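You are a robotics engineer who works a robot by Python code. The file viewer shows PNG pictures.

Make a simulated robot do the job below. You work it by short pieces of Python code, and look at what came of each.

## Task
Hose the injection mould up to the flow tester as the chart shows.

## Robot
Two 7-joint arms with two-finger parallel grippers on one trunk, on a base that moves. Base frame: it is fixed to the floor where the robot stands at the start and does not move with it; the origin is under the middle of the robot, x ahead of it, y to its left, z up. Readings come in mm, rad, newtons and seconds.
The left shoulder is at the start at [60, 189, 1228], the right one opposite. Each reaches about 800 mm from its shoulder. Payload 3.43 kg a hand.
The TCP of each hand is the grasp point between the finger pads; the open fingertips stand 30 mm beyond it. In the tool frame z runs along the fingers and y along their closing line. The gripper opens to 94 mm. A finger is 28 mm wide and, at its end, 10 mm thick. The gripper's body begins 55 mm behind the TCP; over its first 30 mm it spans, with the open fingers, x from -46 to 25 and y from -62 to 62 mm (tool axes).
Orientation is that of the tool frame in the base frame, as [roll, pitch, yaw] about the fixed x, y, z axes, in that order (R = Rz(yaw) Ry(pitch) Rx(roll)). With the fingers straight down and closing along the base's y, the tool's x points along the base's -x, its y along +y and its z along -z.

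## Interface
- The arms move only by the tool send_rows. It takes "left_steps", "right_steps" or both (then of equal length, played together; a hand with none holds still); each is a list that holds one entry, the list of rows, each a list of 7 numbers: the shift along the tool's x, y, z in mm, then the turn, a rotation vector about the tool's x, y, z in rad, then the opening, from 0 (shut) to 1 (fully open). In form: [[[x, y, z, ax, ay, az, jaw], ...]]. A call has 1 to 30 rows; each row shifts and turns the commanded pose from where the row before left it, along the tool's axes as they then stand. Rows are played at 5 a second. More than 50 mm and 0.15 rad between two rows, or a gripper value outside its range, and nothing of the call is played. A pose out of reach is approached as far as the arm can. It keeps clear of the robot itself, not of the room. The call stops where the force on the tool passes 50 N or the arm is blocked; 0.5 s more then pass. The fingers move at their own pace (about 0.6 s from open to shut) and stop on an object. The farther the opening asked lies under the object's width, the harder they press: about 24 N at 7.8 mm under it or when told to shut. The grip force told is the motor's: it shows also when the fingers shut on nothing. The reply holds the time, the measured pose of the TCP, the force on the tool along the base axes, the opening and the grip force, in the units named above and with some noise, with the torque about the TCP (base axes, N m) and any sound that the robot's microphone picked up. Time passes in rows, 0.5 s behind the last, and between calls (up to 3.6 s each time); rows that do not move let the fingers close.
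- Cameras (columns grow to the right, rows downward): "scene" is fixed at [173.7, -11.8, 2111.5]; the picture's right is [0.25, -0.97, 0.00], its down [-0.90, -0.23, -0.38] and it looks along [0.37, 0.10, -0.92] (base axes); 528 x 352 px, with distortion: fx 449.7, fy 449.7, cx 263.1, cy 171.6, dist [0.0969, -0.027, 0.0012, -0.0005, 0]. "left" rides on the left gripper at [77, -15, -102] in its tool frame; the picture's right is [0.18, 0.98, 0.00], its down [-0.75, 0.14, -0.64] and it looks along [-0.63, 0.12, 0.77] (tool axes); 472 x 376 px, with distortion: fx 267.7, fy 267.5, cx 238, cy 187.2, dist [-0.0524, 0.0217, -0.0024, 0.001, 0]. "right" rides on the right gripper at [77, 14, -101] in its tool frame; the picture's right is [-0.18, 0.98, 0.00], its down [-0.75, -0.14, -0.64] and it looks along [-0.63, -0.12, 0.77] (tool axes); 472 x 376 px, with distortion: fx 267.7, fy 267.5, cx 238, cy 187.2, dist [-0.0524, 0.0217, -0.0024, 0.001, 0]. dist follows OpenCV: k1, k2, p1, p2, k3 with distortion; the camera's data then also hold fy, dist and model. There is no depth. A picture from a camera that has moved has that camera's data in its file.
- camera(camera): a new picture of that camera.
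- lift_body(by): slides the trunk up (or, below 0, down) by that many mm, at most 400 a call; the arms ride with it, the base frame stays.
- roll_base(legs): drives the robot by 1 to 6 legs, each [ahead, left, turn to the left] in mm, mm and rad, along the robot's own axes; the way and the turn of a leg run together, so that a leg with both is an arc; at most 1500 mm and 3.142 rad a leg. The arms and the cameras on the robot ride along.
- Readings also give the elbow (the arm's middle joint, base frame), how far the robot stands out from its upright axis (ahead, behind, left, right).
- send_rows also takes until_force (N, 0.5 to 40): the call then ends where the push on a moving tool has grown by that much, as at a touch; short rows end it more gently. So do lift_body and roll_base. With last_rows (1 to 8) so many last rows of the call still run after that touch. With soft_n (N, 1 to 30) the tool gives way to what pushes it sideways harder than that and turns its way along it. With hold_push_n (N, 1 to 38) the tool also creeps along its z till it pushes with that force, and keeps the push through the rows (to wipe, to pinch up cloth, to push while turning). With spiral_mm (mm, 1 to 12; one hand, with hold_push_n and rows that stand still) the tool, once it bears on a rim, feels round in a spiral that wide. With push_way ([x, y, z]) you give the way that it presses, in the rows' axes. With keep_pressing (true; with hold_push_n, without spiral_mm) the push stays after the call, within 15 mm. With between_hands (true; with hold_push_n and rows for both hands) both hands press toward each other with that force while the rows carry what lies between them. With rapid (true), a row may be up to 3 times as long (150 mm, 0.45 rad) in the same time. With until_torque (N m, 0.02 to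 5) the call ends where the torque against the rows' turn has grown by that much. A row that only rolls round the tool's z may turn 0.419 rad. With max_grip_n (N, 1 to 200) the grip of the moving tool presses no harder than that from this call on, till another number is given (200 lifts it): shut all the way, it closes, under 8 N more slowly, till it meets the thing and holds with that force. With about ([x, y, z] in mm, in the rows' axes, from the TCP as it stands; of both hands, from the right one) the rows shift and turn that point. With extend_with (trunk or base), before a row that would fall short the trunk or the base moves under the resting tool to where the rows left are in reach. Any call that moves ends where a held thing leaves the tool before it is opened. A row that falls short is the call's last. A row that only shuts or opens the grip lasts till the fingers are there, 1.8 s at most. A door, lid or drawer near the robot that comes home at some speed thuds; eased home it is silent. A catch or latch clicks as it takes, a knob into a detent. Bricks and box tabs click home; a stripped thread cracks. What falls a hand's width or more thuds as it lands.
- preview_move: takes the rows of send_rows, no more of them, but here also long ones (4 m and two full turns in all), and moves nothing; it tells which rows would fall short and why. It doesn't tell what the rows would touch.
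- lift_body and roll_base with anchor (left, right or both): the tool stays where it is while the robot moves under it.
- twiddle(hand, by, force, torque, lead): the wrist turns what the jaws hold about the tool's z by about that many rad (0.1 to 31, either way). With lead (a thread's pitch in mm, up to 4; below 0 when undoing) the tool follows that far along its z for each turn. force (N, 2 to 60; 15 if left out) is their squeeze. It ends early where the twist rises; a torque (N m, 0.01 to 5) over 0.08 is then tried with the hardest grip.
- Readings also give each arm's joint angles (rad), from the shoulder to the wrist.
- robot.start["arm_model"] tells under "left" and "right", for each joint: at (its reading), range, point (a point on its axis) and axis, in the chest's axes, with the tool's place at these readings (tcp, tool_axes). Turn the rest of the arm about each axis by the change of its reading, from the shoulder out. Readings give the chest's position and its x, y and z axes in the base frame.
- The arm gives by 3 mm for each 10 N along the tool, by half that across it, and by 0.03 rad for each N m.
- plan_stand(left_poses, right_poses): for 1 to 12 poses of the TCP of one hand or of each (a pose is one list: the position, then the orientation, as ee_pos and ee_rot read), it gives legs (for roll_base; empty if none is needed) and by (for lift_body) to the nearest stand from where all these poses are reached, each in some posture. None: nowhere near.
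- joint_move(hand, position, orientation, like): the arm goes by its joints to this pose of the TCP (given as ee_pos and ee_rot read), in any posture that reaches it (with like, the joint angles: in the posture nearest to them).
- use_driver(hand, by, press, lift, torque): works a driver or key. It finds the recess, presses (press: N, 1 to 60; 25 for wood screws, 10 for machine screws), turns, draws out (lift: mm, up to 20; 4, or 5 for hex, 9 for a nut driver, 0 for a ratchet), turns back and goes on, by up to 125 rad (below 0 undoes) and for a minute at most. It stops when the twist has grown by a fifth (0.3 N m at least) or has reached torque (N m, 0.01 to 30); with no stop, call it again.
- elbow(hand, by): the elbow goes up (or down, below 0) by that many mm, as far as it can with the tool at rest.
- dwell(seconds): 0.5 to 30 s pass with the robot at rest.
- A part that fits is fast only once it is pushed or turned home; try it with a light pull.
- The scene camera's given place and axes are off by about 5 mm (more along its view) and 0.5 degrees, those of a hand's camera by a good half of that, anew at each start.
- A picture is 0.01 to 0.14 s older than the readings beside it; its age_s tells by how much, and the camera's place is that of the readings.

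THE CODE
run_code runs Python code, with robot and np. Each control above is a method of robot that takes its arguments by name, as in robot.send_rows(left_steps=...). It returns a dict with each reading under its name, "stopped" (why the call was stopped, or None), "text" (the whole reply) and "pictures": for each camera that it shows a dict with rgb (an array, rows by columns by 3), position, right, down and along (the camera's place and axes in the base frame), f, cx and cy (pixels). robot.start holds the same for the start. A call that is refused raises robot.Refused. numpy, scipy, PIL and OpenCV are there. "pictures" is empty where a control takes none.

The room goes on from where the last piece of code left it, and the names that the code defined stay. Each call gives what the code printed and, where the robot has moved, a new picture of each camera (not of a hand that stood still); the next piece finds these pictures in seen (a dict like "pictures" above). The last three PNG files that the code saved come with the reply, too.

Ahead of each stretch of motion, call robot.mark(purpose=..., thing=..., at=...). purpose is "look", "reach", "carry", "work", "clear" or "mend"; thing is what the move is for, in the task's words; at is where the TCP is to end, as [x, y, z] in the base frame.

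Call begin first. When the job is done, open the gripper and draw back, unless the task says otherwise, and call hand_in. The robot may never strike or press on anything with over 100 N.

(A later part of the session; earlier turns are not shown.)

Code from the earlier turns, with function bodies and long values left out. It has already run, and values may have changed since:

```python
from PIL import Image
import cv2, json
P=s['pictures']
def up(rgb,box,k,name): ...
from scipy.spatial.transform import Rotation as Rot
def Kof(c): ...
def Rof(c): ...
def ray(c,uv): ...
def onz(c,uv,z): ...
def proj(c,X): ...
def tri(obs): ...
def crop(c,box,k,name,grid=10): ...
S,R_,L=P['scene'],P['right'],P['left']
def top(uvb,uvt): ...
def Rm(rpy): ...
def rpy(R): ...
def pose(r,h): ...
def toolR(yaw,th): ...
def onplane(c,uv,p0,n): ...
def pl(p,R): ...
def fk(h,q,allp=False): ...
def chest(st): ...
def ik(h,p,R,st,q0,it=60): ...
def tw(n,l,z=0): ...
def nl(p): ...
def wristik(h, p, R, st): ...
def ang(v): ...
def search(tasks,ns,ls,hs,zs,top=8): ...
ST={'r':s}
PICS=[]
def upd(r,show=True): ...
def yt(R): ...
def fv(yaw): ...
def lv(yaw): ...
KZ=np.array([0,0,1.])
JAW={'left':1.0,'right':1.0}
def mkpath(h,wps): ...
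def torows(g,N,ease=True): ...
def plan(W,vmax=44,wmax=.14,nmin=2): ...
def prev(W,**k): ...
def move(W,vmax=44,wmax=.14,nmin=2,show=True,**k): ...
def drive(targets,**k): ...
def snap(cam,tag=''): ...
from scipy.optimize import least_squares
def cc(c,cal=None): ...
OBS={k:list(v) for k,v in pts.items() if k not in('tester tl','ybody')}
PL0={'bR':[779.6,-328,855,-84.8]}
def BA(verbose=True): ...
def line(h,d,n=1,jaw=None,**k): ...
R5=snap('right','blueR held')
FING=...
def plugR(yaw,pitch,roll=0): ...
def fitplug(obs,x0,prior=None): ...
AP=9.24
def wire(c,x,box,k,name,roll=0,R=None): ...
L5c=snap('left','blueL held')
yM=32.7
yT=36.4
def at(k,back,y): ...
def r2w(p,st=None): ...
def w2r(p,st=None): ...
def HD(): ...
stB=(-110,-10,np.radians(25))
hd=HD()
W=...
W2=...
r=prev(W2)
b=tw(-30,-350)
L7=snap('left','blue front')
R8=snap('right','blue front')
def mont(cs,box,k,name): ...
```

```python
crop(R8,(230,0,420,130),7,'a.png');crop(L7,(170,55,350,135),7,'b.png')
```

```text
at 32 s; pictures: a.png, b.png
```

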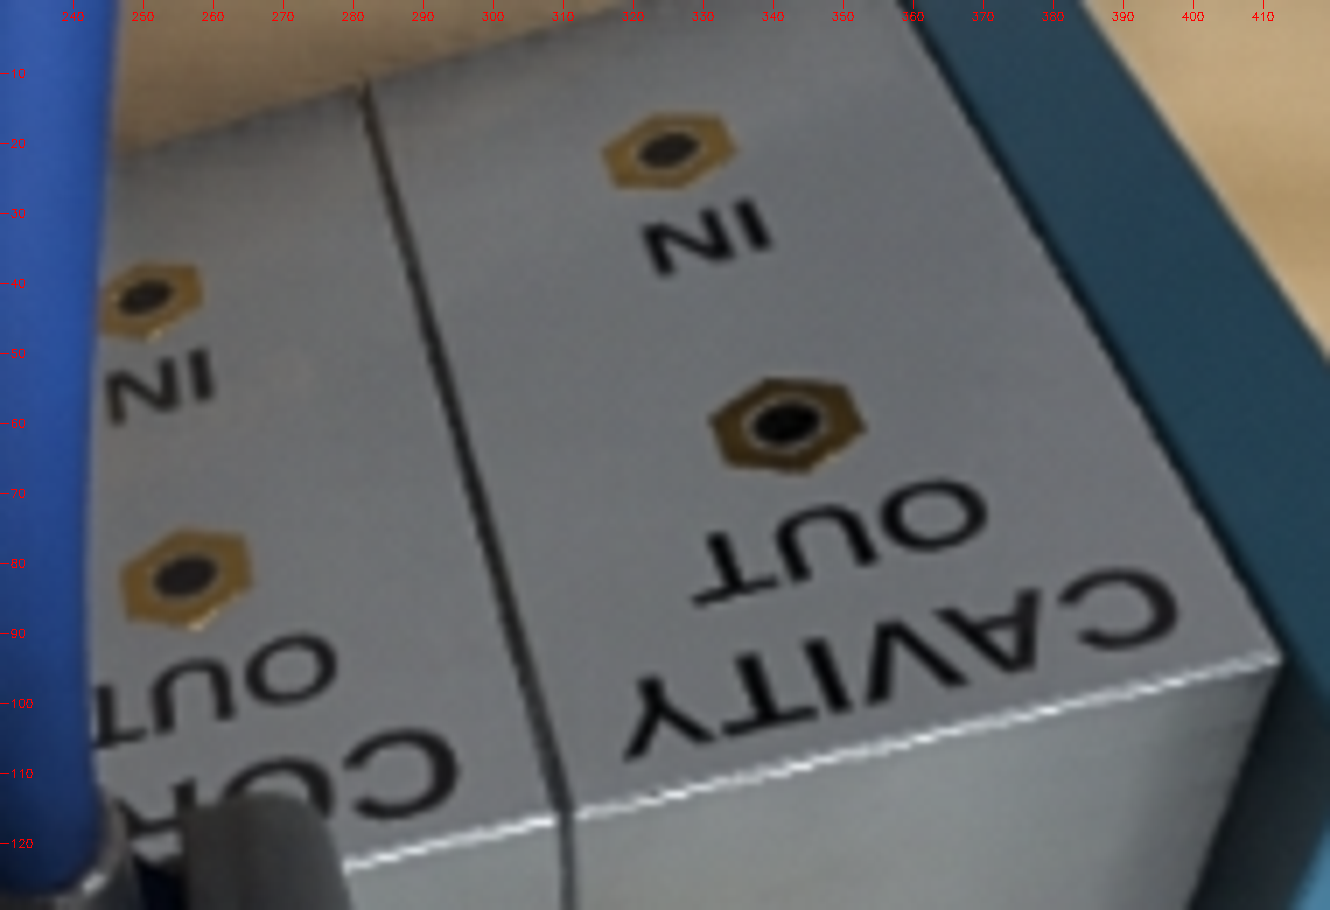

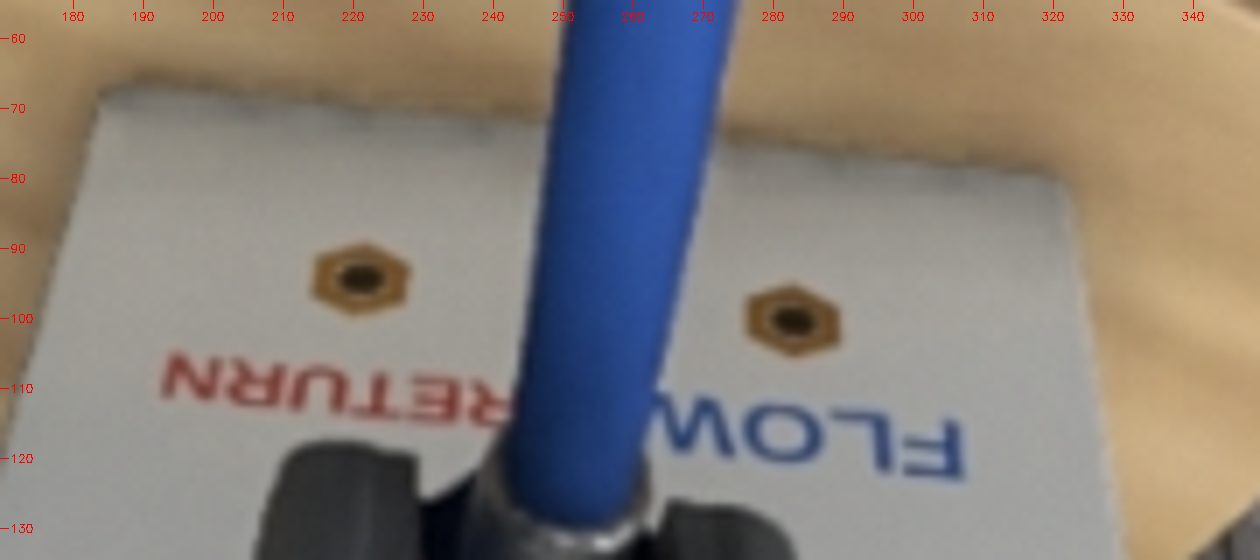

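```python
def hole(c,uv,r=None):
    g=c['rgb'].astype(float)[...,0];k=8
    x0,y0=int(uv[0])-20,int(uv[1])-20;gp=np.pad(g,30,mode='edge')[y0+30:y0+71,x0+30:x0+71]
    G=cv2.resize(gp,None,fx=k,fy=k,interpolation=cv2.INTER_CUBIC);cx,cy=int((uv[0]-x0+.5)*k),int((uv[1]-y0+.5)*k)
    lo=G[cy-4:cy+5,cx-4:cx+5].mean();out=[]
    for th in (12,18,24):
        n,lab=cv2.connectedComponents((G<lo+th).astype(np.uint8));m=lab==lab[cy,cx];ys,xs=np.nonzero(m)
        out.append(((xs.mean()+.5)/k-.5+x0,(ys.mean()+.5)/k-.5+y0,np.sqrt(m.sum()/np.pi)/k))
    out=np.array(out);print(uv,out.round(2).tolist());return tuple(out[1,:2])
OBS['cavIN']=[(S,(232.5,264.2)),(R8,hole(R8,(325,21)))]
OBS['cavOUT']=[(S,(230.3,257.7)),(R8,hole(R8,(342,60)))]
OBS['coreIN']=[OBS['coreIN'][0],(R_,hole(R_,(407.7,136.6))),(R8,hole(R8,(250.3,42)))]
OBS['coreOUT']=[OBS['coreOUT'][0],(R_,hole(R_,(450,180))),(R8,hole(R8,(256,82)))]
OBS['FLOW']+=[(L7,hole(L7,(283,100.3)))];OBS['RET']+=[(L7,hole(L7,(221,94.4)))]
OBS['seam bottom']+=[(R8,(281.6,11.5))]
OBS['seam top']=[(S,(247,245.5)),(R8,(310.4,116.3))]
OBS['tester bl']+=[(L7,(321,79.3))];OBS['tester br']+=[(L7,(184.3,66.5))]
PT=BA()
def faceyaw(a,b): d=PT[a]-PT[b];return np.degrees(np.arctan2(d[1],d[0]))-90,np.linalg.norm(d)
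print(faceyaw('FLOW','RET'),faceyaw('tester bl','tester br'),faceyaw('cavIN','coreIN'),faceyaw('cavOUT','coreOUT'))
```

```text
(325, 21) [[325.05, 20.99, 2.45], [325.03, 20.99, 2.62], [325.03, 20.98, 2.77]]
(342, 60) [[341.91, 60.07, 3.03], [341.91, 60.07, 3.2], [341.91, 60.06, 3.36]]
(407.7, 136.6) [[407.76, 136.79, 3.37], [407.75, 136.79, 3.54], [407.76, 136.77, 3.69]]
(250.3, 42) [[250.26, 42.0, 2.3], [250.25, 42.0, 2.49], [250.27, 42.0, 2.65]]
(450, 180) [[450.01, 180.09, 5.01], [450.01, 180.09, 5.15], [450.01, 180.09, 5.26]]
(256, 82) [[256.01, 81.9, 2.88], [256.01, 81.89, 3.08], [256.01, 81.88, 3.24]]
(283, 100.3) [[282.91, 100.42, 1.65], [282.94, 100.43, 1.84], [282.93, 100.44, 2.01]]
(221, 94.4) [[221.13, 94.37, 1.67], [221.16, 94.39, 1.88], [221.17, 94.4, 2.03]]
left [-0.92 -0.85 -0.59] [-0.    0.15  0.02]
right [-1.56  0.94  3.79] [0.15 0.01 0.01]
scene [-2.02  1.49 14.5 ] [ 0.09 -0.08 -0.18]
finger [13.86 29.39  2.91] [ 0.5  0.5  0.1 -1.1  0.8 -0.1  1.4  0.7  0.6 -0.1  0.6 -0.  -0.5  0.4 -0.7  0.6 -0.6  0.7  0.4 -0.5  0.8 -0.6  0.7 -0.6 -1.1 -0.2 -2.4 -0.2]
FLOW [309.34 459.18 897.78] sd [1.17 1.43 3.07] [-0.2 -0.2  0.3 -0.4 -0.8  0. ]
RET [362.68 386.28 898.48] sd [1.3  1.17 2.72] [-0.1 -0.   0.4 -0.4 -0.7  0.2]
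coreIN [427.46  50.97 893.04] sd [1.8  1.37 3.17] [-0.3  0.2 -0.1  0.1 -0.1  0. ]
coreOUT [428.29  51.79 966.91] sd [1.67 1.27 2.27] [-0.6  0.8 -0.5  0.3  0.4  0.3]
ytip [416.98 -62.78 851.23] sd [2.63 1.18 5.75] [-0.1  0.  -0.   0. ]
tester bl [272.52 510.8  838.29] sd [1.2  2.03 3.98] [ 0.3  0.2  0.3  0.  -0.1  0.1]
tester br [399.71 335.25 844.13] sd [1.54 1.25 3.21] [ 0.4 -0.3  0.4 -1.1 -0.3  0.7]
seam bottom [401.2   87.6  849.22] sd [1.69 1.67 3.68] [ 0.2 -0.8  0.5 -0.1 -0.5 -0.6]
bRtip [ 786.5  -345.72  850.43] sd [ 6.14  1.71 14.15] [-0.  -0.2 -0.  -0.2]
bLtip [547.75 326.65 859.61] sd [ 5.37  6.11 18.97] [-0.   0.5  0.1  0.5]
rtip [988.28 -45.55 857.25] sd [7.71 2.69 8.8 ] [0.2 0.4 0.2 0.3]
cavIN [377.34 125.56 895.56] sd [1.75 1.97 4.57] [ 0.5 -0.5  0.4 -0.3]
cavOUT [379.2  127.76 966.14] sd [1.53 1.75 3.16] [ 0.1 -0.1  0.1 -0.1]
seam top [ 404.63   89.86 1031.4 ] sd [1.69 1.48 2.41] [-0.5  0.3 -0.4  0.2]
bR [ 785.16 -328.56  851.14  -85.81] sd [0.37 0.88 0.89 0.95] [ 0.1 -0.2  0.5 -0.3  0.1  0.3 -0.2  0.6  0.6  0.1 -1.3  0.6  0.8  1.8  0.2  1.5 -1.7 -1.5 -0.6 -1.1]
(np.float64(36.193225443083605), np.float64(90.33061887992841)) (np.float64(35.92613204142772), np.float64(216.86031645963817)) (np.float64(33.89771977319795), np.float64(89.89338625503662)) (np.float64(32.86924513760334), np.float64(90.44870518668924))
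at 32 s; pictures: none, as the robot has not moved
```

```python
def fithand(c,obs,prior):
    # plug in the hand: (fwd, up) of its front face and the tilt at which it is level
    p,R=c['pose'];C=cc(c)
    def frame(x):
        Rp=R@toolR(0,x[2]).T;return p+Rp@np.array([x[0],x[3],x[1]]),Rp@Rot.from_euler('z',x[4],degrees=True).as_matrix()
    def res(x):
        F,Rp=frame(x);return np.r_[np.concatenate([(proj(C,F+Rp@np.array(q,float))-uv)/.4 for q,uv in obs]),prior(x),x[3]/.7,x[4]/1.5]
    so=least_squares(res,[30,-23.5,30,0,0]);sd=np.sqrt(np.diag(np.linalg.pinv(so.jac.T@so.jac)))
    print('in hand',so.x,'sd',sd,'res',np.round(so.fun,1));return so.x,frame(so.x)
mont([L7,R8],(215,105,275,185),12,'a.png')
```

```text
at 32 s; pictures: a.png
```

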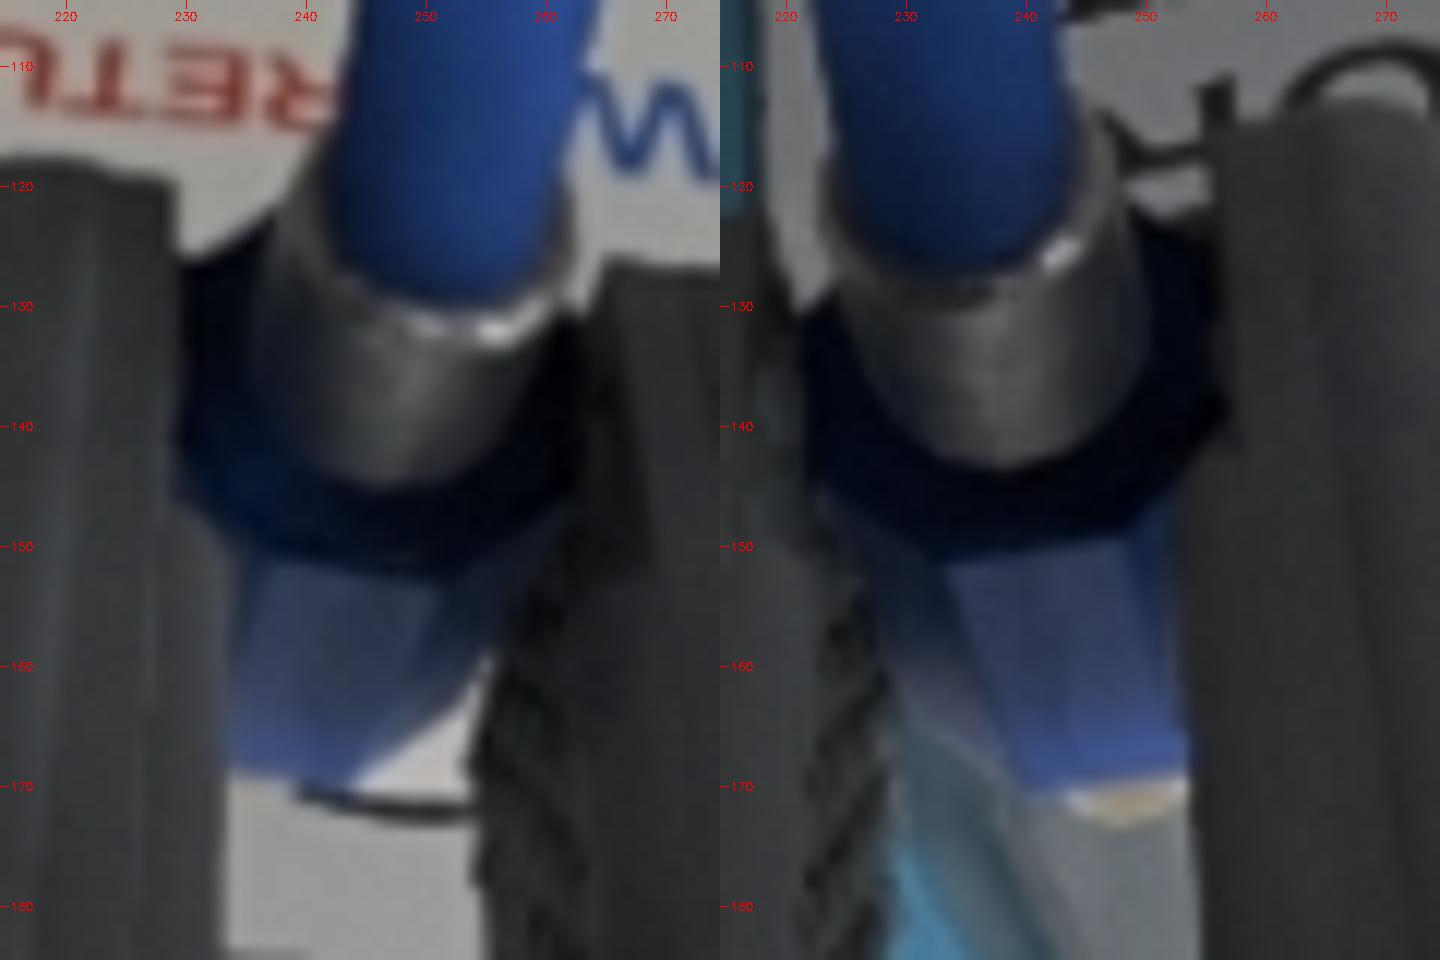

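```python
HW=3.83
HX={}
HX['right'],fr=fithand(R8,[((-26,-HW,AP),(233.3,151.3)),((-26,HW,AP),(248.3,149.2)),((0,-HW,AP),(240,171.2))],lambda x:[(x[0]-30)/.8,(x[1]+23.5)/.8])
wire(R8,fr[0],(215,105,275,185),12,'a.png',R=fr[1])
HX['left'],fr=fithand(L7,[((-26,-HW,AP),(237,150.8)),((-26,HW,AP),(251.3,153.3)),((0,HW,AP),(243.7,170.3))],lambda x:[(x[0]-29.3)/1,(x[1]+22.5)/.8])
wire(L7,fr[0],(215,105,275,185),12,'b.png',R=fr[1])
yM=33.2;yT=36.1
def tcpfor(h,port,yaw,back,side=0,up=0):
    x=HX[h];return np.array(port)-(x[0]+back)*fv(yaw)+(-x[1]+up)*KZ+(side-x[3])*lv(yaw)
W={'left':[(tcpfor('left',PT['FLOW'],yT,85,-15,90),yT-1,29,0),(tcpfor('left',PT['FLOW'],yT,65,-8),yT,HX['left'][2],0)],
   'right':[(tcpfor('right',PT['cavIN'],yM,80,-10,90),yM-1,27,0),(tcpfor('right',PT['cavIN'],yM,65,8),yM,HX['right'][2],0)]}
print(W);prev(W,vmax=35)
```

```text
in hand [ 30.17 -22.97  30.37  -1.13  -0.92] sd [0.69 0.43 0.68 0.22 0.54] res [-0.3  0.1  0.1 -0.4  0.7 -0.   0.2  0.7 -1.6 -0.6]
in hand [ 26.94 -25.37  34.33   1.81   0.34] sd [0.85 0.42 0.67 0.24 0.54] res [-0.8  0.8  0.8  0.5 -1.  -0.5 -2.4 -3.6  2.6  0.2]
{'left': [(array([ 228.8 ,  379.64, 1013.15]), 35.1, 29, 0), (array([240.83, 397.08, 923.15]), 36.1, np.float64(34.32876836940509), 0)], 'right': [(array([ 290.02,   57.81, 1008.54]), 32.2, 27, 0), (array([292.71,  81.09, 918.54]), 33.2, np.float64(30.37413480540802), 0)]}
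10 rows; every row is in reach
at 32 s; pictures: scene, a.png, b.png
```

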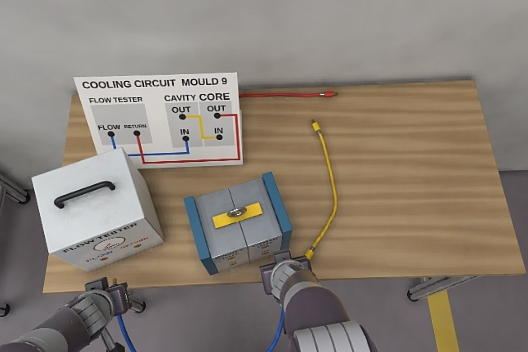

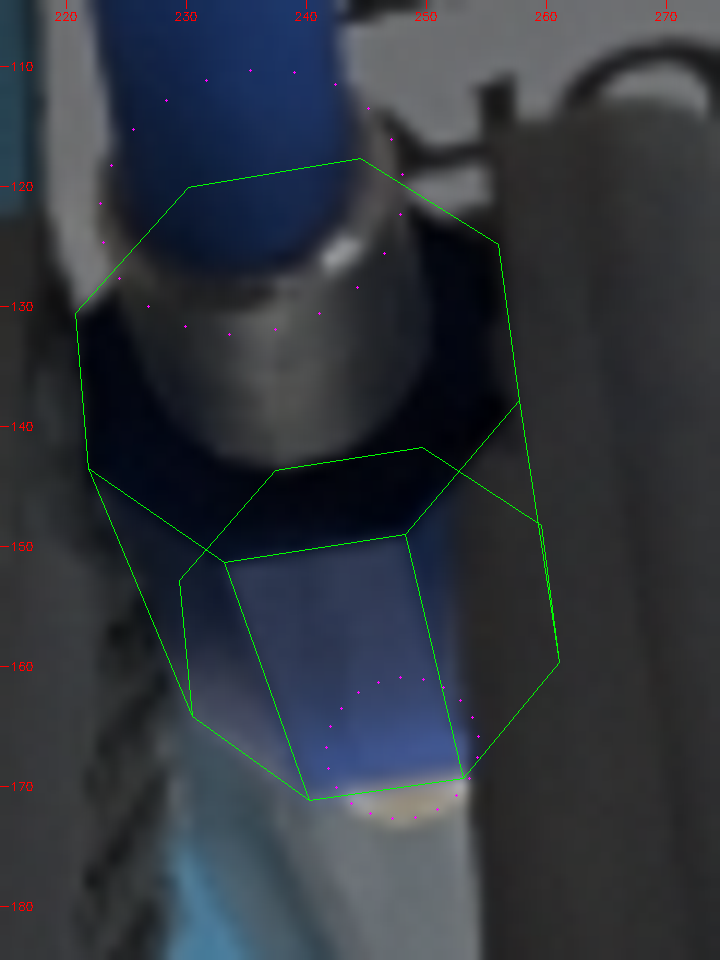

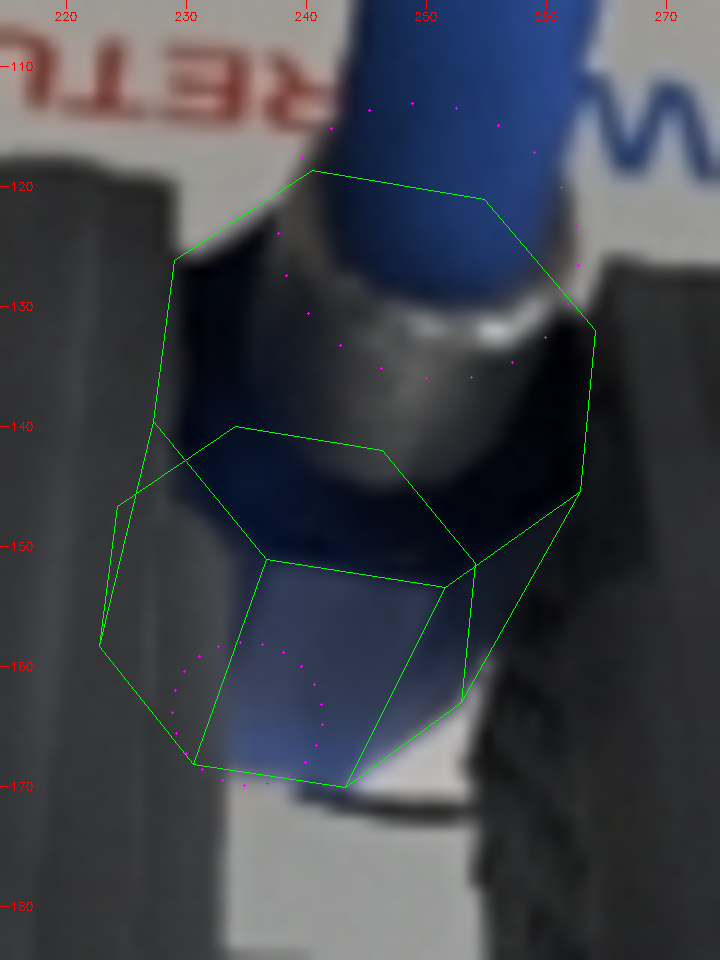

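```python
MT={'left':[],'right':[]}
for c in [P['left'],P['right']]+PICS:
    if c['cam']=='scene':continue
    p,R=c['pose'];t=R.T@(c['position']-p);Q=Rof(c)@R;MT[c['cam']].append((t,Q))
    print(c['cam'],c.get('tag'),t,np.degrees(Rot.from_matrix(Q@MT[c['cam']][0][1].T).as_rotvec()))
a=robot.camera(camera='left');b=robot.camera(camera='left');print(a['text'],a['pictures']['left']['position'],b['pictures']['left']['position'],L7['position'],seen['left']['position'] if 'left' in seen else None)
```

```text
left None [  77.11  -15.53 -102.42] [0. 0. 0.]
right None [  77.89   13.68 -101.86] [0. 0. 0.]
right B1 [  77.75   15.53 -102.81] [-0.01  0.09  0.1 ]
left B1 [  76.47  -15.54 -101.85] [-0.21 -0.02  0.17]
right blueR hover [  78.01   13.92 -102.26] [0.11 0.05 0.03]
right blueR low [  75.72   13.04 -102.96] [-0.01 -0.    0.23]
right blueR touch [  76.24   15.02 -101.79] [-0.01  0.12  0.23]
right blueR held [  75.99   13.61 -100.93] [-0.05  0.07  0.15]
left blueL hover1 [  76.3   -15.47 -102.56] [-0.08  0.13  0.05]
right blue pulled [  77.34   14.9  -102.55] [-0.04 -0.07  0.11]
left blueL low [  76.42  -14.8  -103.15] [-0.18  0.06  0.13]
left blueL touch [  76.18  -15.71 -103.68] [-0.15 -0.02  0.16]
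left blueL held [  76.56  -15.38 -102.63] [-0.11 -0.09  0.07]
left blue carried [  77.87  -15.85 -102.16] [-0.23  0.05  0.29]
right blue carried [  76.18   13.34 -103.5 ] [0.05 0.08 0.21]
left blue front [  78.72  -13.05 -100.77] [-0.15  0.16  0.16]
right blue front [  76.9    13.47 -102.51] [-0.06  0.11  0.12]
taken [ 130.8  254.4 1210.7] [ 130.8  254.4 1210.7] [ 130.7  254.8 1210.6] [ 130.8  254.4 1210.7]
at 32 s; pictures: none, as the robot has not moved
```

```python
MOUNT={h:(np.median([m[0] for m in MT[h]],axis=0),Rot.from_matrix([m[1] for m in MT[h]]).mean().as_matrix()) for h in MT}
print({h:MOUNT[h][0] for h in MOUNT})
def campose(c):
    t,Q=MOUNT[c['cam']];R=Rof(c).T@Q;return np.array(c['position'])-R@t,R
for c in [P['left'],P['right']]+PICS:
    if c['cam']!='scene': c['pose']=campose(c)
def snap(cam,tag=''):
    c=robot.camera(camera=cam)['pictures'][cam];c['tag']=tag;c['cam']=cam
    if cam!='scene': c['pose']=campose(c)
    PICS.append(c);return c
FING+=[(L7,17.7,1,-1,(229.2,119.7)),(L7,17.7,1,1,(264.7,126))]
PT=BA()
def tooloff(c,F): p,R=c['pose'];return R.T@(np.array(F)-p)
print(tooloff(R5,PL0['bR'][:3]),tooloff(L5c,[692,-56.3,849.8]))
HX['right'],fr=fithand(R8,[((-26,-HW,AP),(233.3,151.3)),((-26,HW,AP),(248.3,149.2)),((0,-HW,AP),(240,171.2))],lambda x:[(x[0]-30)/.8,(x[1]+23.5)/.8])
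HX['left'],fr=fithand(L7,[((-26,-HW,AP),(237,150.8)),((-26,HW,AP),(251.3,153.3)),((0,HW,AP),(243.7,170.3))],lambda x:[(x[0]-29.8)/1,(x[1]+22.7)/.8])
```

```text
{'left': array([  76.51,  -15.5 , -102.49]), 'right': array([  76.9 ,   13.68, -102.51])}
left [-0.84 -0.56 -0.55] [ 0.    0.18 -0.02]
right [-0.97 -0.08  4.15] [ 0.23  0.11 -0.03]
scene [-2.09  1.49 14.75] [ 0.09 -0.08 -0.21]
finger [13.86 28.94  2.47] [ 0.1 -0.  -0.3 -1.2  0.2 -0.7  0.9  0.3  0.   0.   0.1  0.1 -0.1 -0.  -0.5  0.4 -0.2 -0.   0.3  0.1  0.  -0.1 -0.1 -0.   0.7  0.3 -0.1  0.2 -0.4
 -0.1  1.  -0. ]
FLOW [309.59 459.33 898.05] sd [1.17 1.43 3.08] [-0.2 -0.2  0.3 -0.4 -0.9  0. ]
RET [362.87 386.42 898.72] sd [1.3  1.17 2.73] [-0.1 -0.   0.4 -0.4 -0.7  0.2]
coreIN [427.85  51.28 891.78] sd [1.8  1.37 3.17] [-0.3  0.2 -0.1  0.2 -0.1 -0. ]
coreOUT [428.57  52.12 965.79] sd [1.67 1.27 2.27] [-0.6  0.8 -0.5  0.4  0.4  0.3]
ytip [417.31 -62.62 849.75] sd [2.63 1.18 5.74] [-0.  0. -0.  0.]
tester bl [272.81 510.99 838.56] sd [1.19 2.04 3.98] [ 0.2  0.2  0.3 -0.  -0.2  0.1]
tester br [399.86 335.39 844.37] sd [1.54 1.26 3.23] [ 0.4 -0.3  0.4 -1.2 -0.4  0.7]
seam bottom [401.67  87.98 847.82] sd [1.7  1.68 3.71] [ 0.2 -0.8  0.5 -0.1 -0.5 -0.7]
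bRtip [ 786.53 -345.78  849.68] sd [ 6.21  1.73 14.27] [-0.  -0.1 -0.  -0.1]
bLtip [548.   326.82 859.74] sd [ 5.38  6.13 19.02] [-0.   0.5  0.1  0.4]
rtip [987.89 -45.53 857.74] sd [7.72 2.69 8.82] [0.2 0.4 0.2 0.3]
cavIN [377.65 125.87 894.76] sd [1.75 1.98 4.59] [ 0.5 -0.5  0.4 -0.3]
cavOUT [379.48 128.09 965.25] sd [1.53 1.75 3.16] [ 0.1 -0.1  0.1 -0.1]
seam top [ 404.89   90.22 1030.41] sd [1.69 1.48 2.41] [-0.6  0.3 -0.4  0.2]
bR [ 785.48 -328.75  850.24  -85.93] sd [0.37 0.9  0.91 0.96] [ 0.1 -0.3  0.5 -0.4  0.   0.5 -0.3  0.8  0.5  0.3 -1.4  0.8  0.7  1.8  0.1  1.4 -1.8 -1.4 -0.7 -1.1]
[-12.91   1.67  34.7 ] [-12.23  -1.22  35.67]
in hand [ 30.   -23.48  30.42  -0.44  -1.11] sd [0.69 0.43 0.68 0.22 0.54] res [-0.3  0.3  0.1 -0.2  0.4 -0.  -0.   0.  -0.6 -0.7]
in hand [ 29.4  -23.36  33.59   0.17   0.77] sd [0.84 0.44 0.68 0.24 0.55] res [-0.5  0.4  0.7 -0.1 -0.3 -0.1 -0.4 -0.8  0.2  0.5]
at 32 s; pictures: none, as the robot has not moved
```

```python
W={'left':[(tcpfor('left',PT['FLOW'],yT,85,-15,90),yT-1,29,0),(tcpfor('left',PT['FLOW'],yT,65,-8),yT,HX['left'][2],0)],
   'right':[(tcpfor('right',PT['cavIN'],yM,80,-10,90),yM-1,27,0),(tcpfor('right',PT['cavIN'],yM,65,8),yM,HX['right'][2],0)]}
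robot.mark(purpose='carry',thing='blue hose to FLOW and CAVITY IN',at=[float(x) for x in W['left'][-1][0]])
move(W,vmax=35)
L8=snap('left','pre FLOW');R9=snap('right','pre cavIN')
print(L8['pose'][0],yt(L8['pose'][1]),R9['pose'][0],yt(R9['pose'][1]))
crop(L8,(120,90,330,240),6,'a.png');crop(R9,(110,90,320,240),6,'b.png')
print(proj(cc(L8),PT['FLOW']),proj(cc(L8),PT['RET']),proj(cc(R9),PT['cavIN']),proj(cc(R9),PT['coreIN']))
```

```text
t 35.6 stopped None
  left [236.9 395.5 920.9] yaw 36.2 tilt 33.5 roll -0.1 F [-0.3, -0.1, -1.2] T [0.01, -0.04, 0.02] w 17.6 g 24.1 q [ 0.04  0.56  1.55  0.77 -2.87  0.33  3.02]
  right [295.9  78.9 918.9] yaw 33.1 tilt 30.4 roll -0.1 F [0.3, -0.6, -0.5] T [0.02, 0.03, -0.04] w 17.1 g 24.1 q [-0.34  0.74  1.04  1.5   0.16 -0.68  0.04]
  base [-106.7, -7.2, 0.433] chest [-103.9, -7.5, 1319.8]
   ["left joints allow a turn about the tool's z of: [5.934, 0.0]", "right joints allow a turn about the tool's z of: [2.967, -2.967]"]
[236.42 396.55 919.66] (np.float64(36.1686268508878), np.float64(33.519380219192584)) [294.47  79.17 917.33] (np.float64(33.21245039088141), np.float64(30.303597672667518))
[235.15 188.95] [126.61 173.71] [248.76 192.26] [148.01 203.32]
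at 36 s; pictures: scene, right, left, a.png, b.png
```

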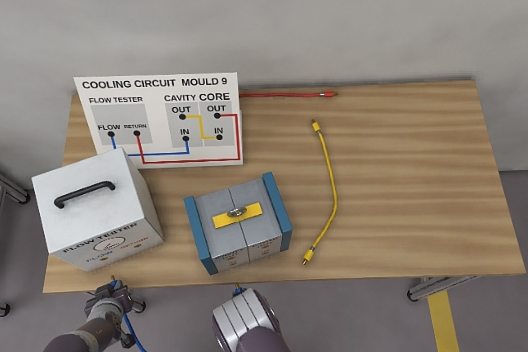

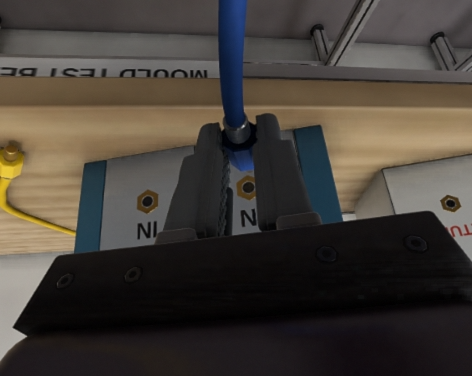

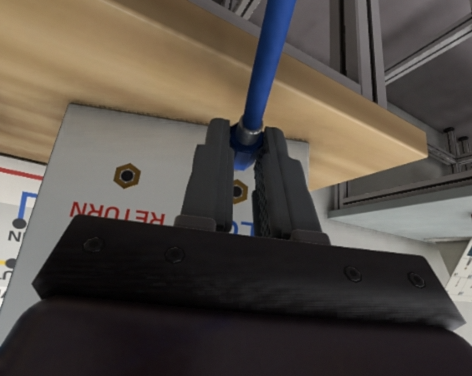

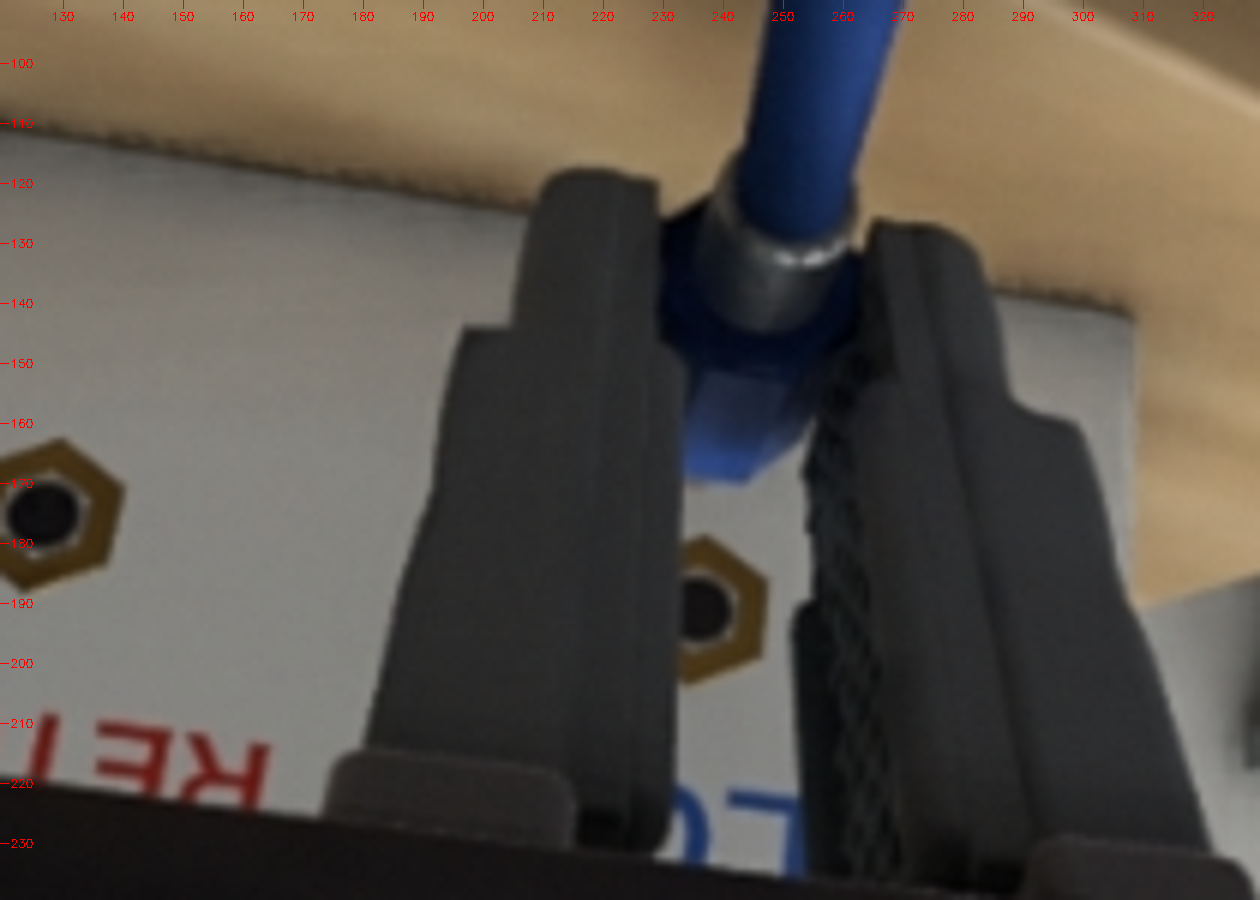

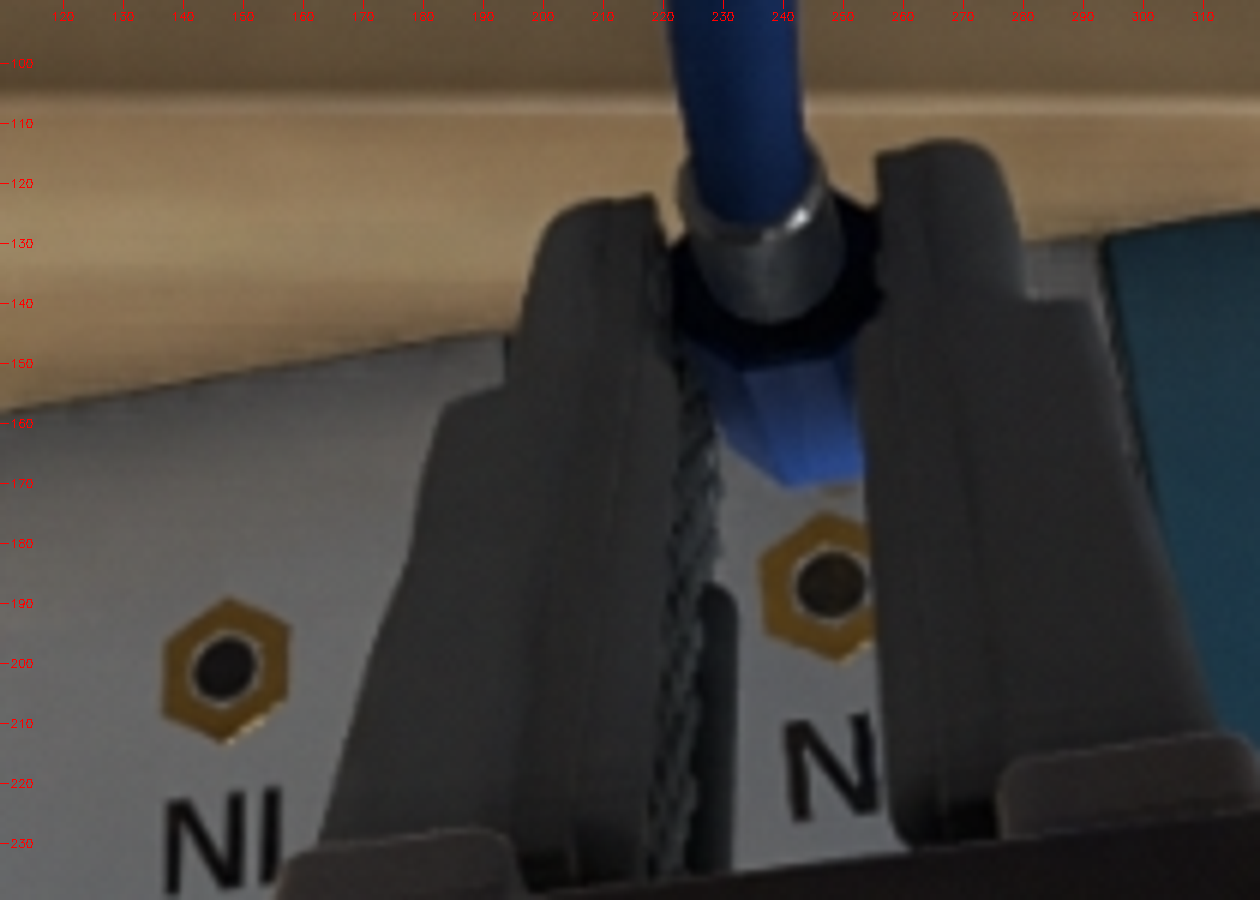

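```python
OBS['FLOW']+=[(L8,(236.0,191.2))];OBS['RET']+=[(L8,hole(L8,(126.5,175))),(R9,hole(R9,(451,204)))]
OBS['cavIN']+=[(R9,hole(R9,(248,186.7)))];OBS['coreIN']+=[(R9,hole(R9,(147,200.8)))]
OBS['tester bl']+=[(L8,(308.5,142.3))]
PT=BA()
print(faceyaw('FLOW','RET'),faceyaw('tester bl','tester br'),faceyaw('cavIN','coreIN'),faceyaw('cavOUT','coreOUT'))
def aim(h,c,uv,port,yaw):
    X=onplane(cc(c),uv,port,fv(yaw));p,R=c['pose'];x=HX[h];Rp=R@toolR(0,x[2]).T@Rot.from_euler('z',x[4],degrees=True).as_matrix()
    tip=p+(R@toolR(0,x[2]).T)@np.array([x[0],x[3],x[1]])+16*Rp[:,0];d=X-tip
    print(h,'port',X,'tip',tip,'to go: fwd %.1f left %.1f up %.1f'%(d@fv(yaw),d@lv(yaw),d[2]),'plug yaw %.1f pitch %.1f'%(np.degrees(np.arctan2(Rp[1,0],Rp[0,0])),np.degrees(np.arcsin(Rp[2,0]))))
    return d
dL=aim('left',L8,(236.0,191.2),PT['FLOW'],yT);dR=aim('right',R9,OBS['cavIN'][-1][1],PT['cavIN'],yM)
pL=pose(ST['r'],'left')[0];pR=pose(ST['r'],'right')[0]
prev({'left':[(pL+dL-10*fv(yT),yT,33.6,0),(pL+dL+20*fv(yT),yT,33.6,0)]},vmax=10)
prev({'right':[(pR+dR-10*fv(yM),yM,30.4,0),(pR+dR+20*fv(yM),yM,30.4,0)]},vmax=10)
```

```text
(126.5, 175) [[126.68, 175.38, 5.09], [126.69, 175.37, 5.26], [126.7, 175.37, 5.42]]
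(451, 204) [[450.34, 203.16, 3.38], [450.33, 203.17, 3.52], [450.34, 203.18, 3.65]]
(248, 186.7) [[248.07, 187.13, 5.15], [248.09, 187.12, 5.3], [248.11, 187.13, 5.43]]
(147, 200.8) [[147.01, 201.09, 4.53], [147.02, 201.09, 4.68], [147.03, 201.09, 4.81]]
left [-1.04 -0.91 -0.15] [ 0.04  0.12 -0.1 ]
right [-0.63 -0.16  4.78] [0.16 0.23 0.03]
scene [-1.42  0.75 12.36] [ 0.1  -0.06 -0.22]
finger [13.84 29.24  2.36] [ 0.2 -0.  -0.1 -1.1  0.1 -0.8  0.8  0.3  0.   0.   0.1 -0.  -0.1 -0.1 -0.4  0.4 -0.2  0.2  0.4  0.2  0.  -0.1 -0.1 -0.1  0.6  0.3 -0.1  0.2 -0.3
 -0.   1.  -0. ]
FLOW [309.02 459.53 899.65] sd [0.94 0.99 1.07] [-0.3 -0.   0.5 -0.8 -0.6  0.6 -0.5 -0.2]
RET [362.23 386.73 899.71] sd [0.93 0.83 0.96] [-0.2  0.3  0.3 -0.6 -0.6  0.5  0.1 -0.2 -0.3  0.3]
coreIN [428.56  51.07 889.53] sd [1.1  0.74 1.23] [-0.1  0.  -0.7  0.1 -0.2 -0.4  0.7  0.4]
coreOUT [428.99  52.06 964.63] sd [1.54 1.2  2.07] [-0.6  0.7 -0.6  0.5  0.5  0.1]
ytip [417.5  -62.97 848.48] sd [2.45 1.1  5.39] [-0.1  0.  -0.   0. ]
tester bl [272.16 510.53 842.01] sd [0.96 1.35 1.34] [ 0.1  0.3  0.5 -0.6 -0.   1.  -0.6 -0.4]
tester br [399.83 335.89 844.07] sd [1.52 1.18 3.08] [ 0.4 -0.3  0.4 -1.2 -0.4  0.8]
seam bottom [402.07  87.96 846.16] sd [1.61 1.6  3.46] [ 0.3 -0.9  0.5  0.1 -0.3 -0.9]
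bRtip [ 785.79 -346.2   851.48] sd [ 5.77  1.7  13.26] [0.  0.1 0.  0.1]
bLtip [547.82 326.88 860.9 ] sd [ 5.06  5.93 18.29] [-0.   0.5  0.1  0.5]
rtip [990.97 -46.09 854.27] sd [7.18 2.51 7.97] [0.2 0.5 0.3 0.3]
cavIN [379.33 126.89 889.34] sd [1.22 0.94 1.2 ] [ 0.4 -1.2 -0.2 -1.   0.4  0.3]
cavOUT [379.88 128.1  964.26] sd [1.44 1.65 3.03] [ 0.3 -0.3  0.2 -0.1]
seam top [ 405.2    90.13 1029.74] sd [1.59 1.38 2.3 ] [-0.5  0.3 -0.4  0.1]
bR [ 785.46 -329.32  849.7   -85.97] sd [0.37 0.81 0.84 0.96] [ 0.2 -0.2  0.7 -0.3  0.   0.6 -0.3  0.9  0.5  0.3 -1.4  0.9  0.6  1.7  0.1  1.4 -1.9 -1.5 -0.8 -1.2]
(np.float64(36.16574532778942), np.float64(90.17764916615828)) (np.float64(36.16711697671194), np.float64(216.33511427089064)) (np.float64(32.99805638702895), np.float64(90.39842839553215)) (np.float64(32.859828631121616), np.float64(90.51657722749948))
left port [308.79 459.84 899.79] tip [272.87 423.57 896.24] to go: fwd 50.4 left 8.1 up 3.6 plug yaw 36.9 pitch -0.1
right port [379.49 126.65 889.09] tip [333.35 103.66 893.75] to go: fwd 51.2 left -6.0 up -4.7 plug yaw 32.1 pitch -0.1
10 rows; every row is in reach
10 rows; every row is in reach
at 36 s; pictures: scene
```

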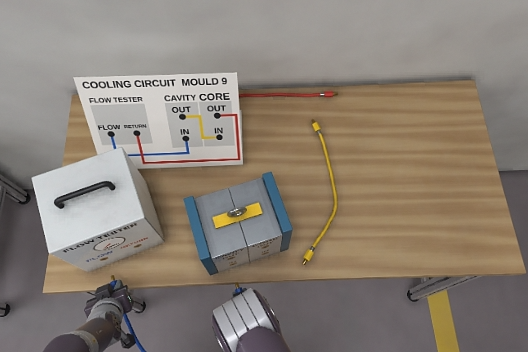

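```python
yM=32.9;yT=36.2
W={'left':[(pL+dL-8*fv(yT),yT-.5,33.6,0)],'right':[(pR+dR-8*fv(yM),yM+.6,30.4,0)]}
robot.mark(purpose='carry',thing='blue hose to FLOW and CAVITY IN',at=[float(x) for x in W['left'][-1][0]])
move(W,vmax=14)
L9=snap('left','near FLOW');R10=snap('right','near cavIN')
def chk(h,c,name,yaw,fn,box=(205,130,285,210)):
    d=aim(h,c,tuple(proj(cc(c),PT[name])),PT[name],yaw)
    crop(c,box,12,fn);im=np.array(Image.open(fn)).copy();C=cc(c)
    for r in (4.7,10,11.5):
      for t in np.arange(0,6.3,.2):
        u=(proj(C,PT[name]+r*np.cos(t)*lv(yaw)+r*np.sin(t)*KZ)-box[:2]+.5)*12;cv2.circle(im,(int(u[0]),int(u[1])),1,(0,255,0),-1)
    Image.fromarray(im).save(fn);return d
dL=chk('left',L9,'FLOW',yT,'a.png');dR=chk('right',R10,'cavIN',yM,'b.png')
for c,k,y in ((L9,'RET',yT),(R10,'coreIN',yM)):
    uv=hole(c,proj(cc(c),PT[k]));d=onplane(cc(c),uv,PT[k],fv(y))-PT[k];print(k,'seen minus model: left %.1f up %.1f'%(d@lv(y),d[2]))
```

```text
t 37.9 stopped None
  left [267.4 427.2 924.4] yaw 35.7 tilt 33.8 roll 0.1 F [0.4, -0.3, -0.8] T [0.01, -0.01, -0.05] w 17.6 g 24.1 q [ 0.08  0.66  1.43  0.68 -2.87  0.23  2.96]
  right [333.8  99.  912. ] yaw 33.6 tilt 30.1 roll -0.1 F [0.1, -0.2, -0.7] T [-0.05, -0.01, -0.01] w 17.1 g 23.8 q [-0.3   0.82  0.96  1.39  0.14 -0.56  0.  ]
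  base [-106.7, -7.2, 0.433] chest [-103.5, -7.2, 1319.8]
   ["left joints allow a turn about the tool's z of: [5.934, -0.349]", "right joints allow a turn about the tool's z of: [2.967, -2.967]"]
left port [309.02 459.53 899.65] tip [302.68 455.52 901.74] to go: fwd 7.5 left -0.5 up -2.1 plug yaw 36.4 pitch 0.2
right port [379.33 126.89 889.34] tip [372.98 124.92 889.27] to go: fwd 6.4 left -1.8 up 0.1 plug yaw 32.5 pitch -0.1
[100.82 146.78] [[101.1, 147.54, 6.48], [101.1, 147.53, 6.65], [101.1, 147.53, 6.8]]
RET seen minus model: left 0.3 up 0.5
[122.59 189.41] [[122.51, 191.41, 5.66], [122.51, 191.39, 5.8], [122.52, 191.38, 5.92]]
coreIN seen minus model: left 0.0 up 1.5
at 38 s; pictures: scene, right, left, a.png, b.png
```

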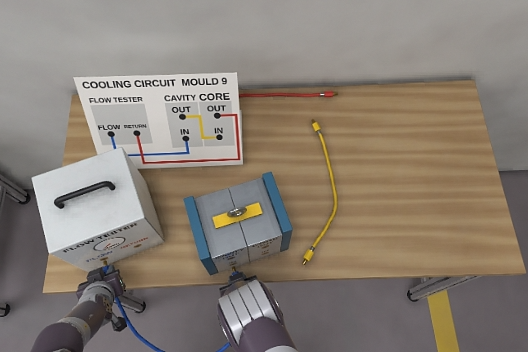

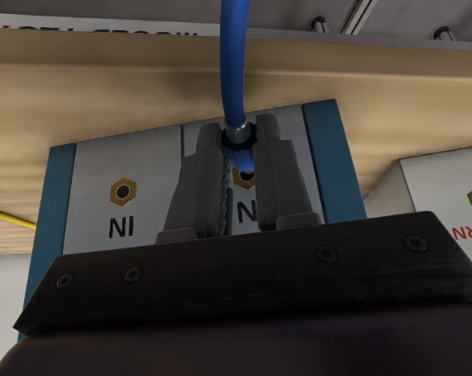

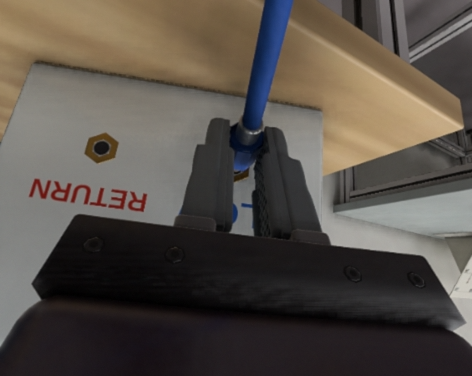

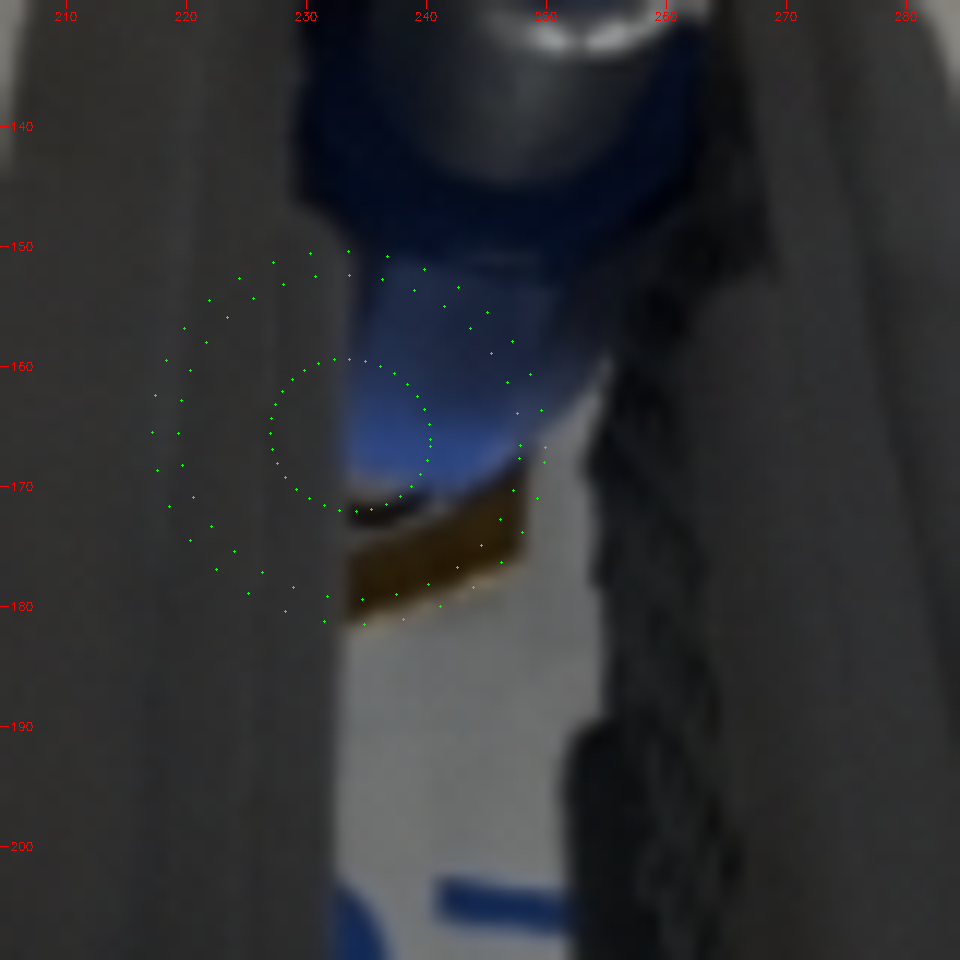

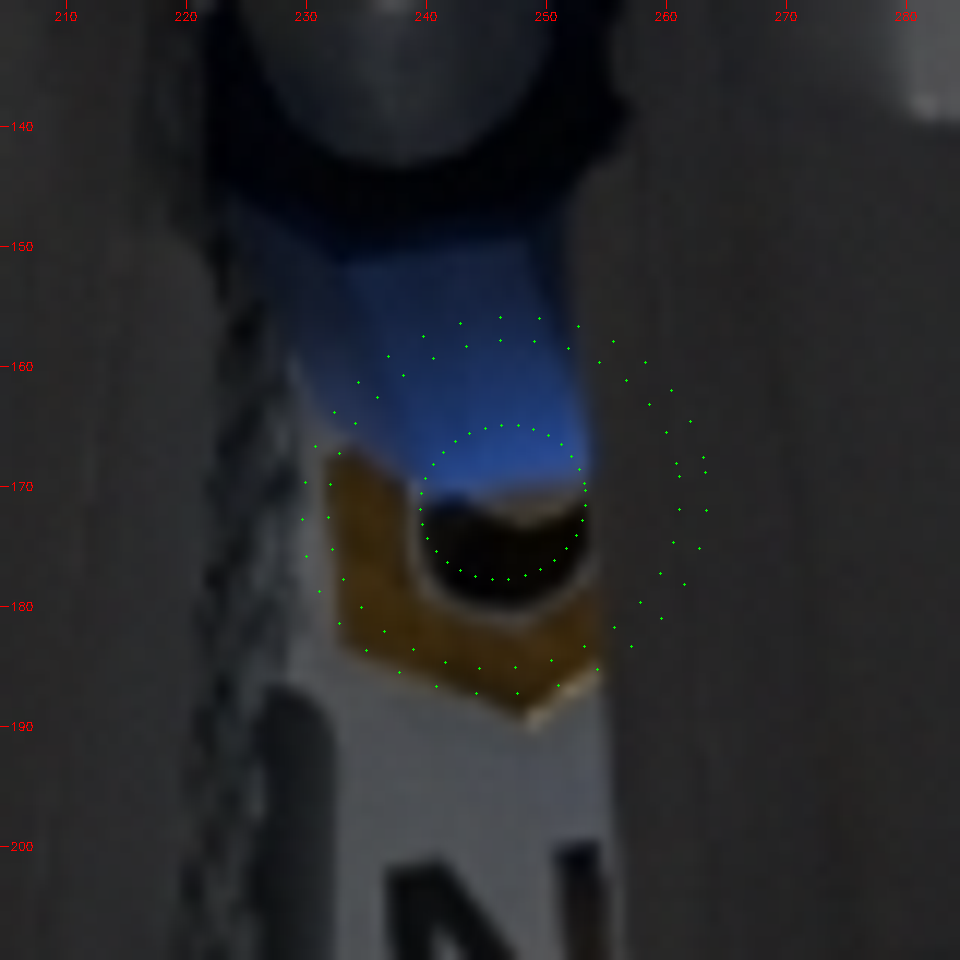

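```python
def rowsd(h,ds):
    p,R=pose(ST['r'],h);return [[float(x) for x in R.T@np.array(d,float)]+[0,0,0,JAW[h]] for d in ds]
def where(h,name,yaw):
    r=ST['r'];p,R=pose(r,h);x=HX[h];F=p+(R@toolR(0,x[2]).T)@np.array([x[0],x[3],x[1]]);d=F-PT[name];f=np.array(r[h+'_ft_force'])
    print('  %s face rel port: fwd %.1f left %.1f up %.1f | force fwd %.1f left %.1f up %.1f'%(name,d@fv(yaw),d@lv(yaw),d[2],f@fv(yaw),f@lv(yaw),f[2]))
def push(h,name,yaw,side,up,dist,step=2.5,**k):
    n=int(np.ceil(dist/step));ds=[dist/n*fv(yaw) for i in range(n)]
    ds[0]=ds[0]+side*lv(yaw)+up*KZ
    r=upd(robot.send_rows(**{h+'_steps':[rowsd(h,ds)]},**k));where(h,name,yaw);return r
where('left','FLOW',yT)
robot.mark(purpose='work',thing='blue hose into FLOW',at=[float(x) for x in tcpfor('left',PT['FLOW'],yT,0)])
r=push('left','FLOW',yT,-.3,-1.4,26,until_force=6)
L10=snap('left','FLOW 1');crop(L10,(200,105,290,205),10,'a.png')
```

```text
FLOW face rel port: fwd -23.2 left -1.6 up 1.5 | force fwd 0.1 left -0.5 up -0.8
t 39.7 stopped stopped in row 6 (left hand): the force on the tool changed by as much as was asked; the commanded pose now lies on the row's line, as far along as the tool got
  left [273.4 433.5 923. ] yaw 35.7 tilt 34.0 roll 0.2 F [-1.9, 1.5, -0.2] T [0.05, 0.0, 0.13] w 17.6 g 23.8 q [ 0.08  0.68  1.42  0.65 -2.82  0.2   2.92]
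  right [333.4  98.7 912.5] yaw 33.6 tilt 30.2 roll -0.0 F [0.3, 0.5, -0.6] T [-0.04, 0.01, 0.03] w 17.1 g 24.1 q [-0.3   0.81  0.96  1.4   0.14 -0.56  0.  ]
  base [-106.6, -7.1, 0.433] chest [-104.3, -5.4, 1317.4]
   ["left joints allow a turn about the tool's z of: [5.934, -0.698]", "stopped in row 6 (left hand): the force on the tool changed by as much as was asked; the commanded pose now lies on the row's line, as far along as the tool got"]
  FLOW face rel port: fwd -14.6 left -0.0 up 0.2 | force fwd -0.6 left 2.3 up -0.2
at 40 s; pictures: scene, left, a.png
```

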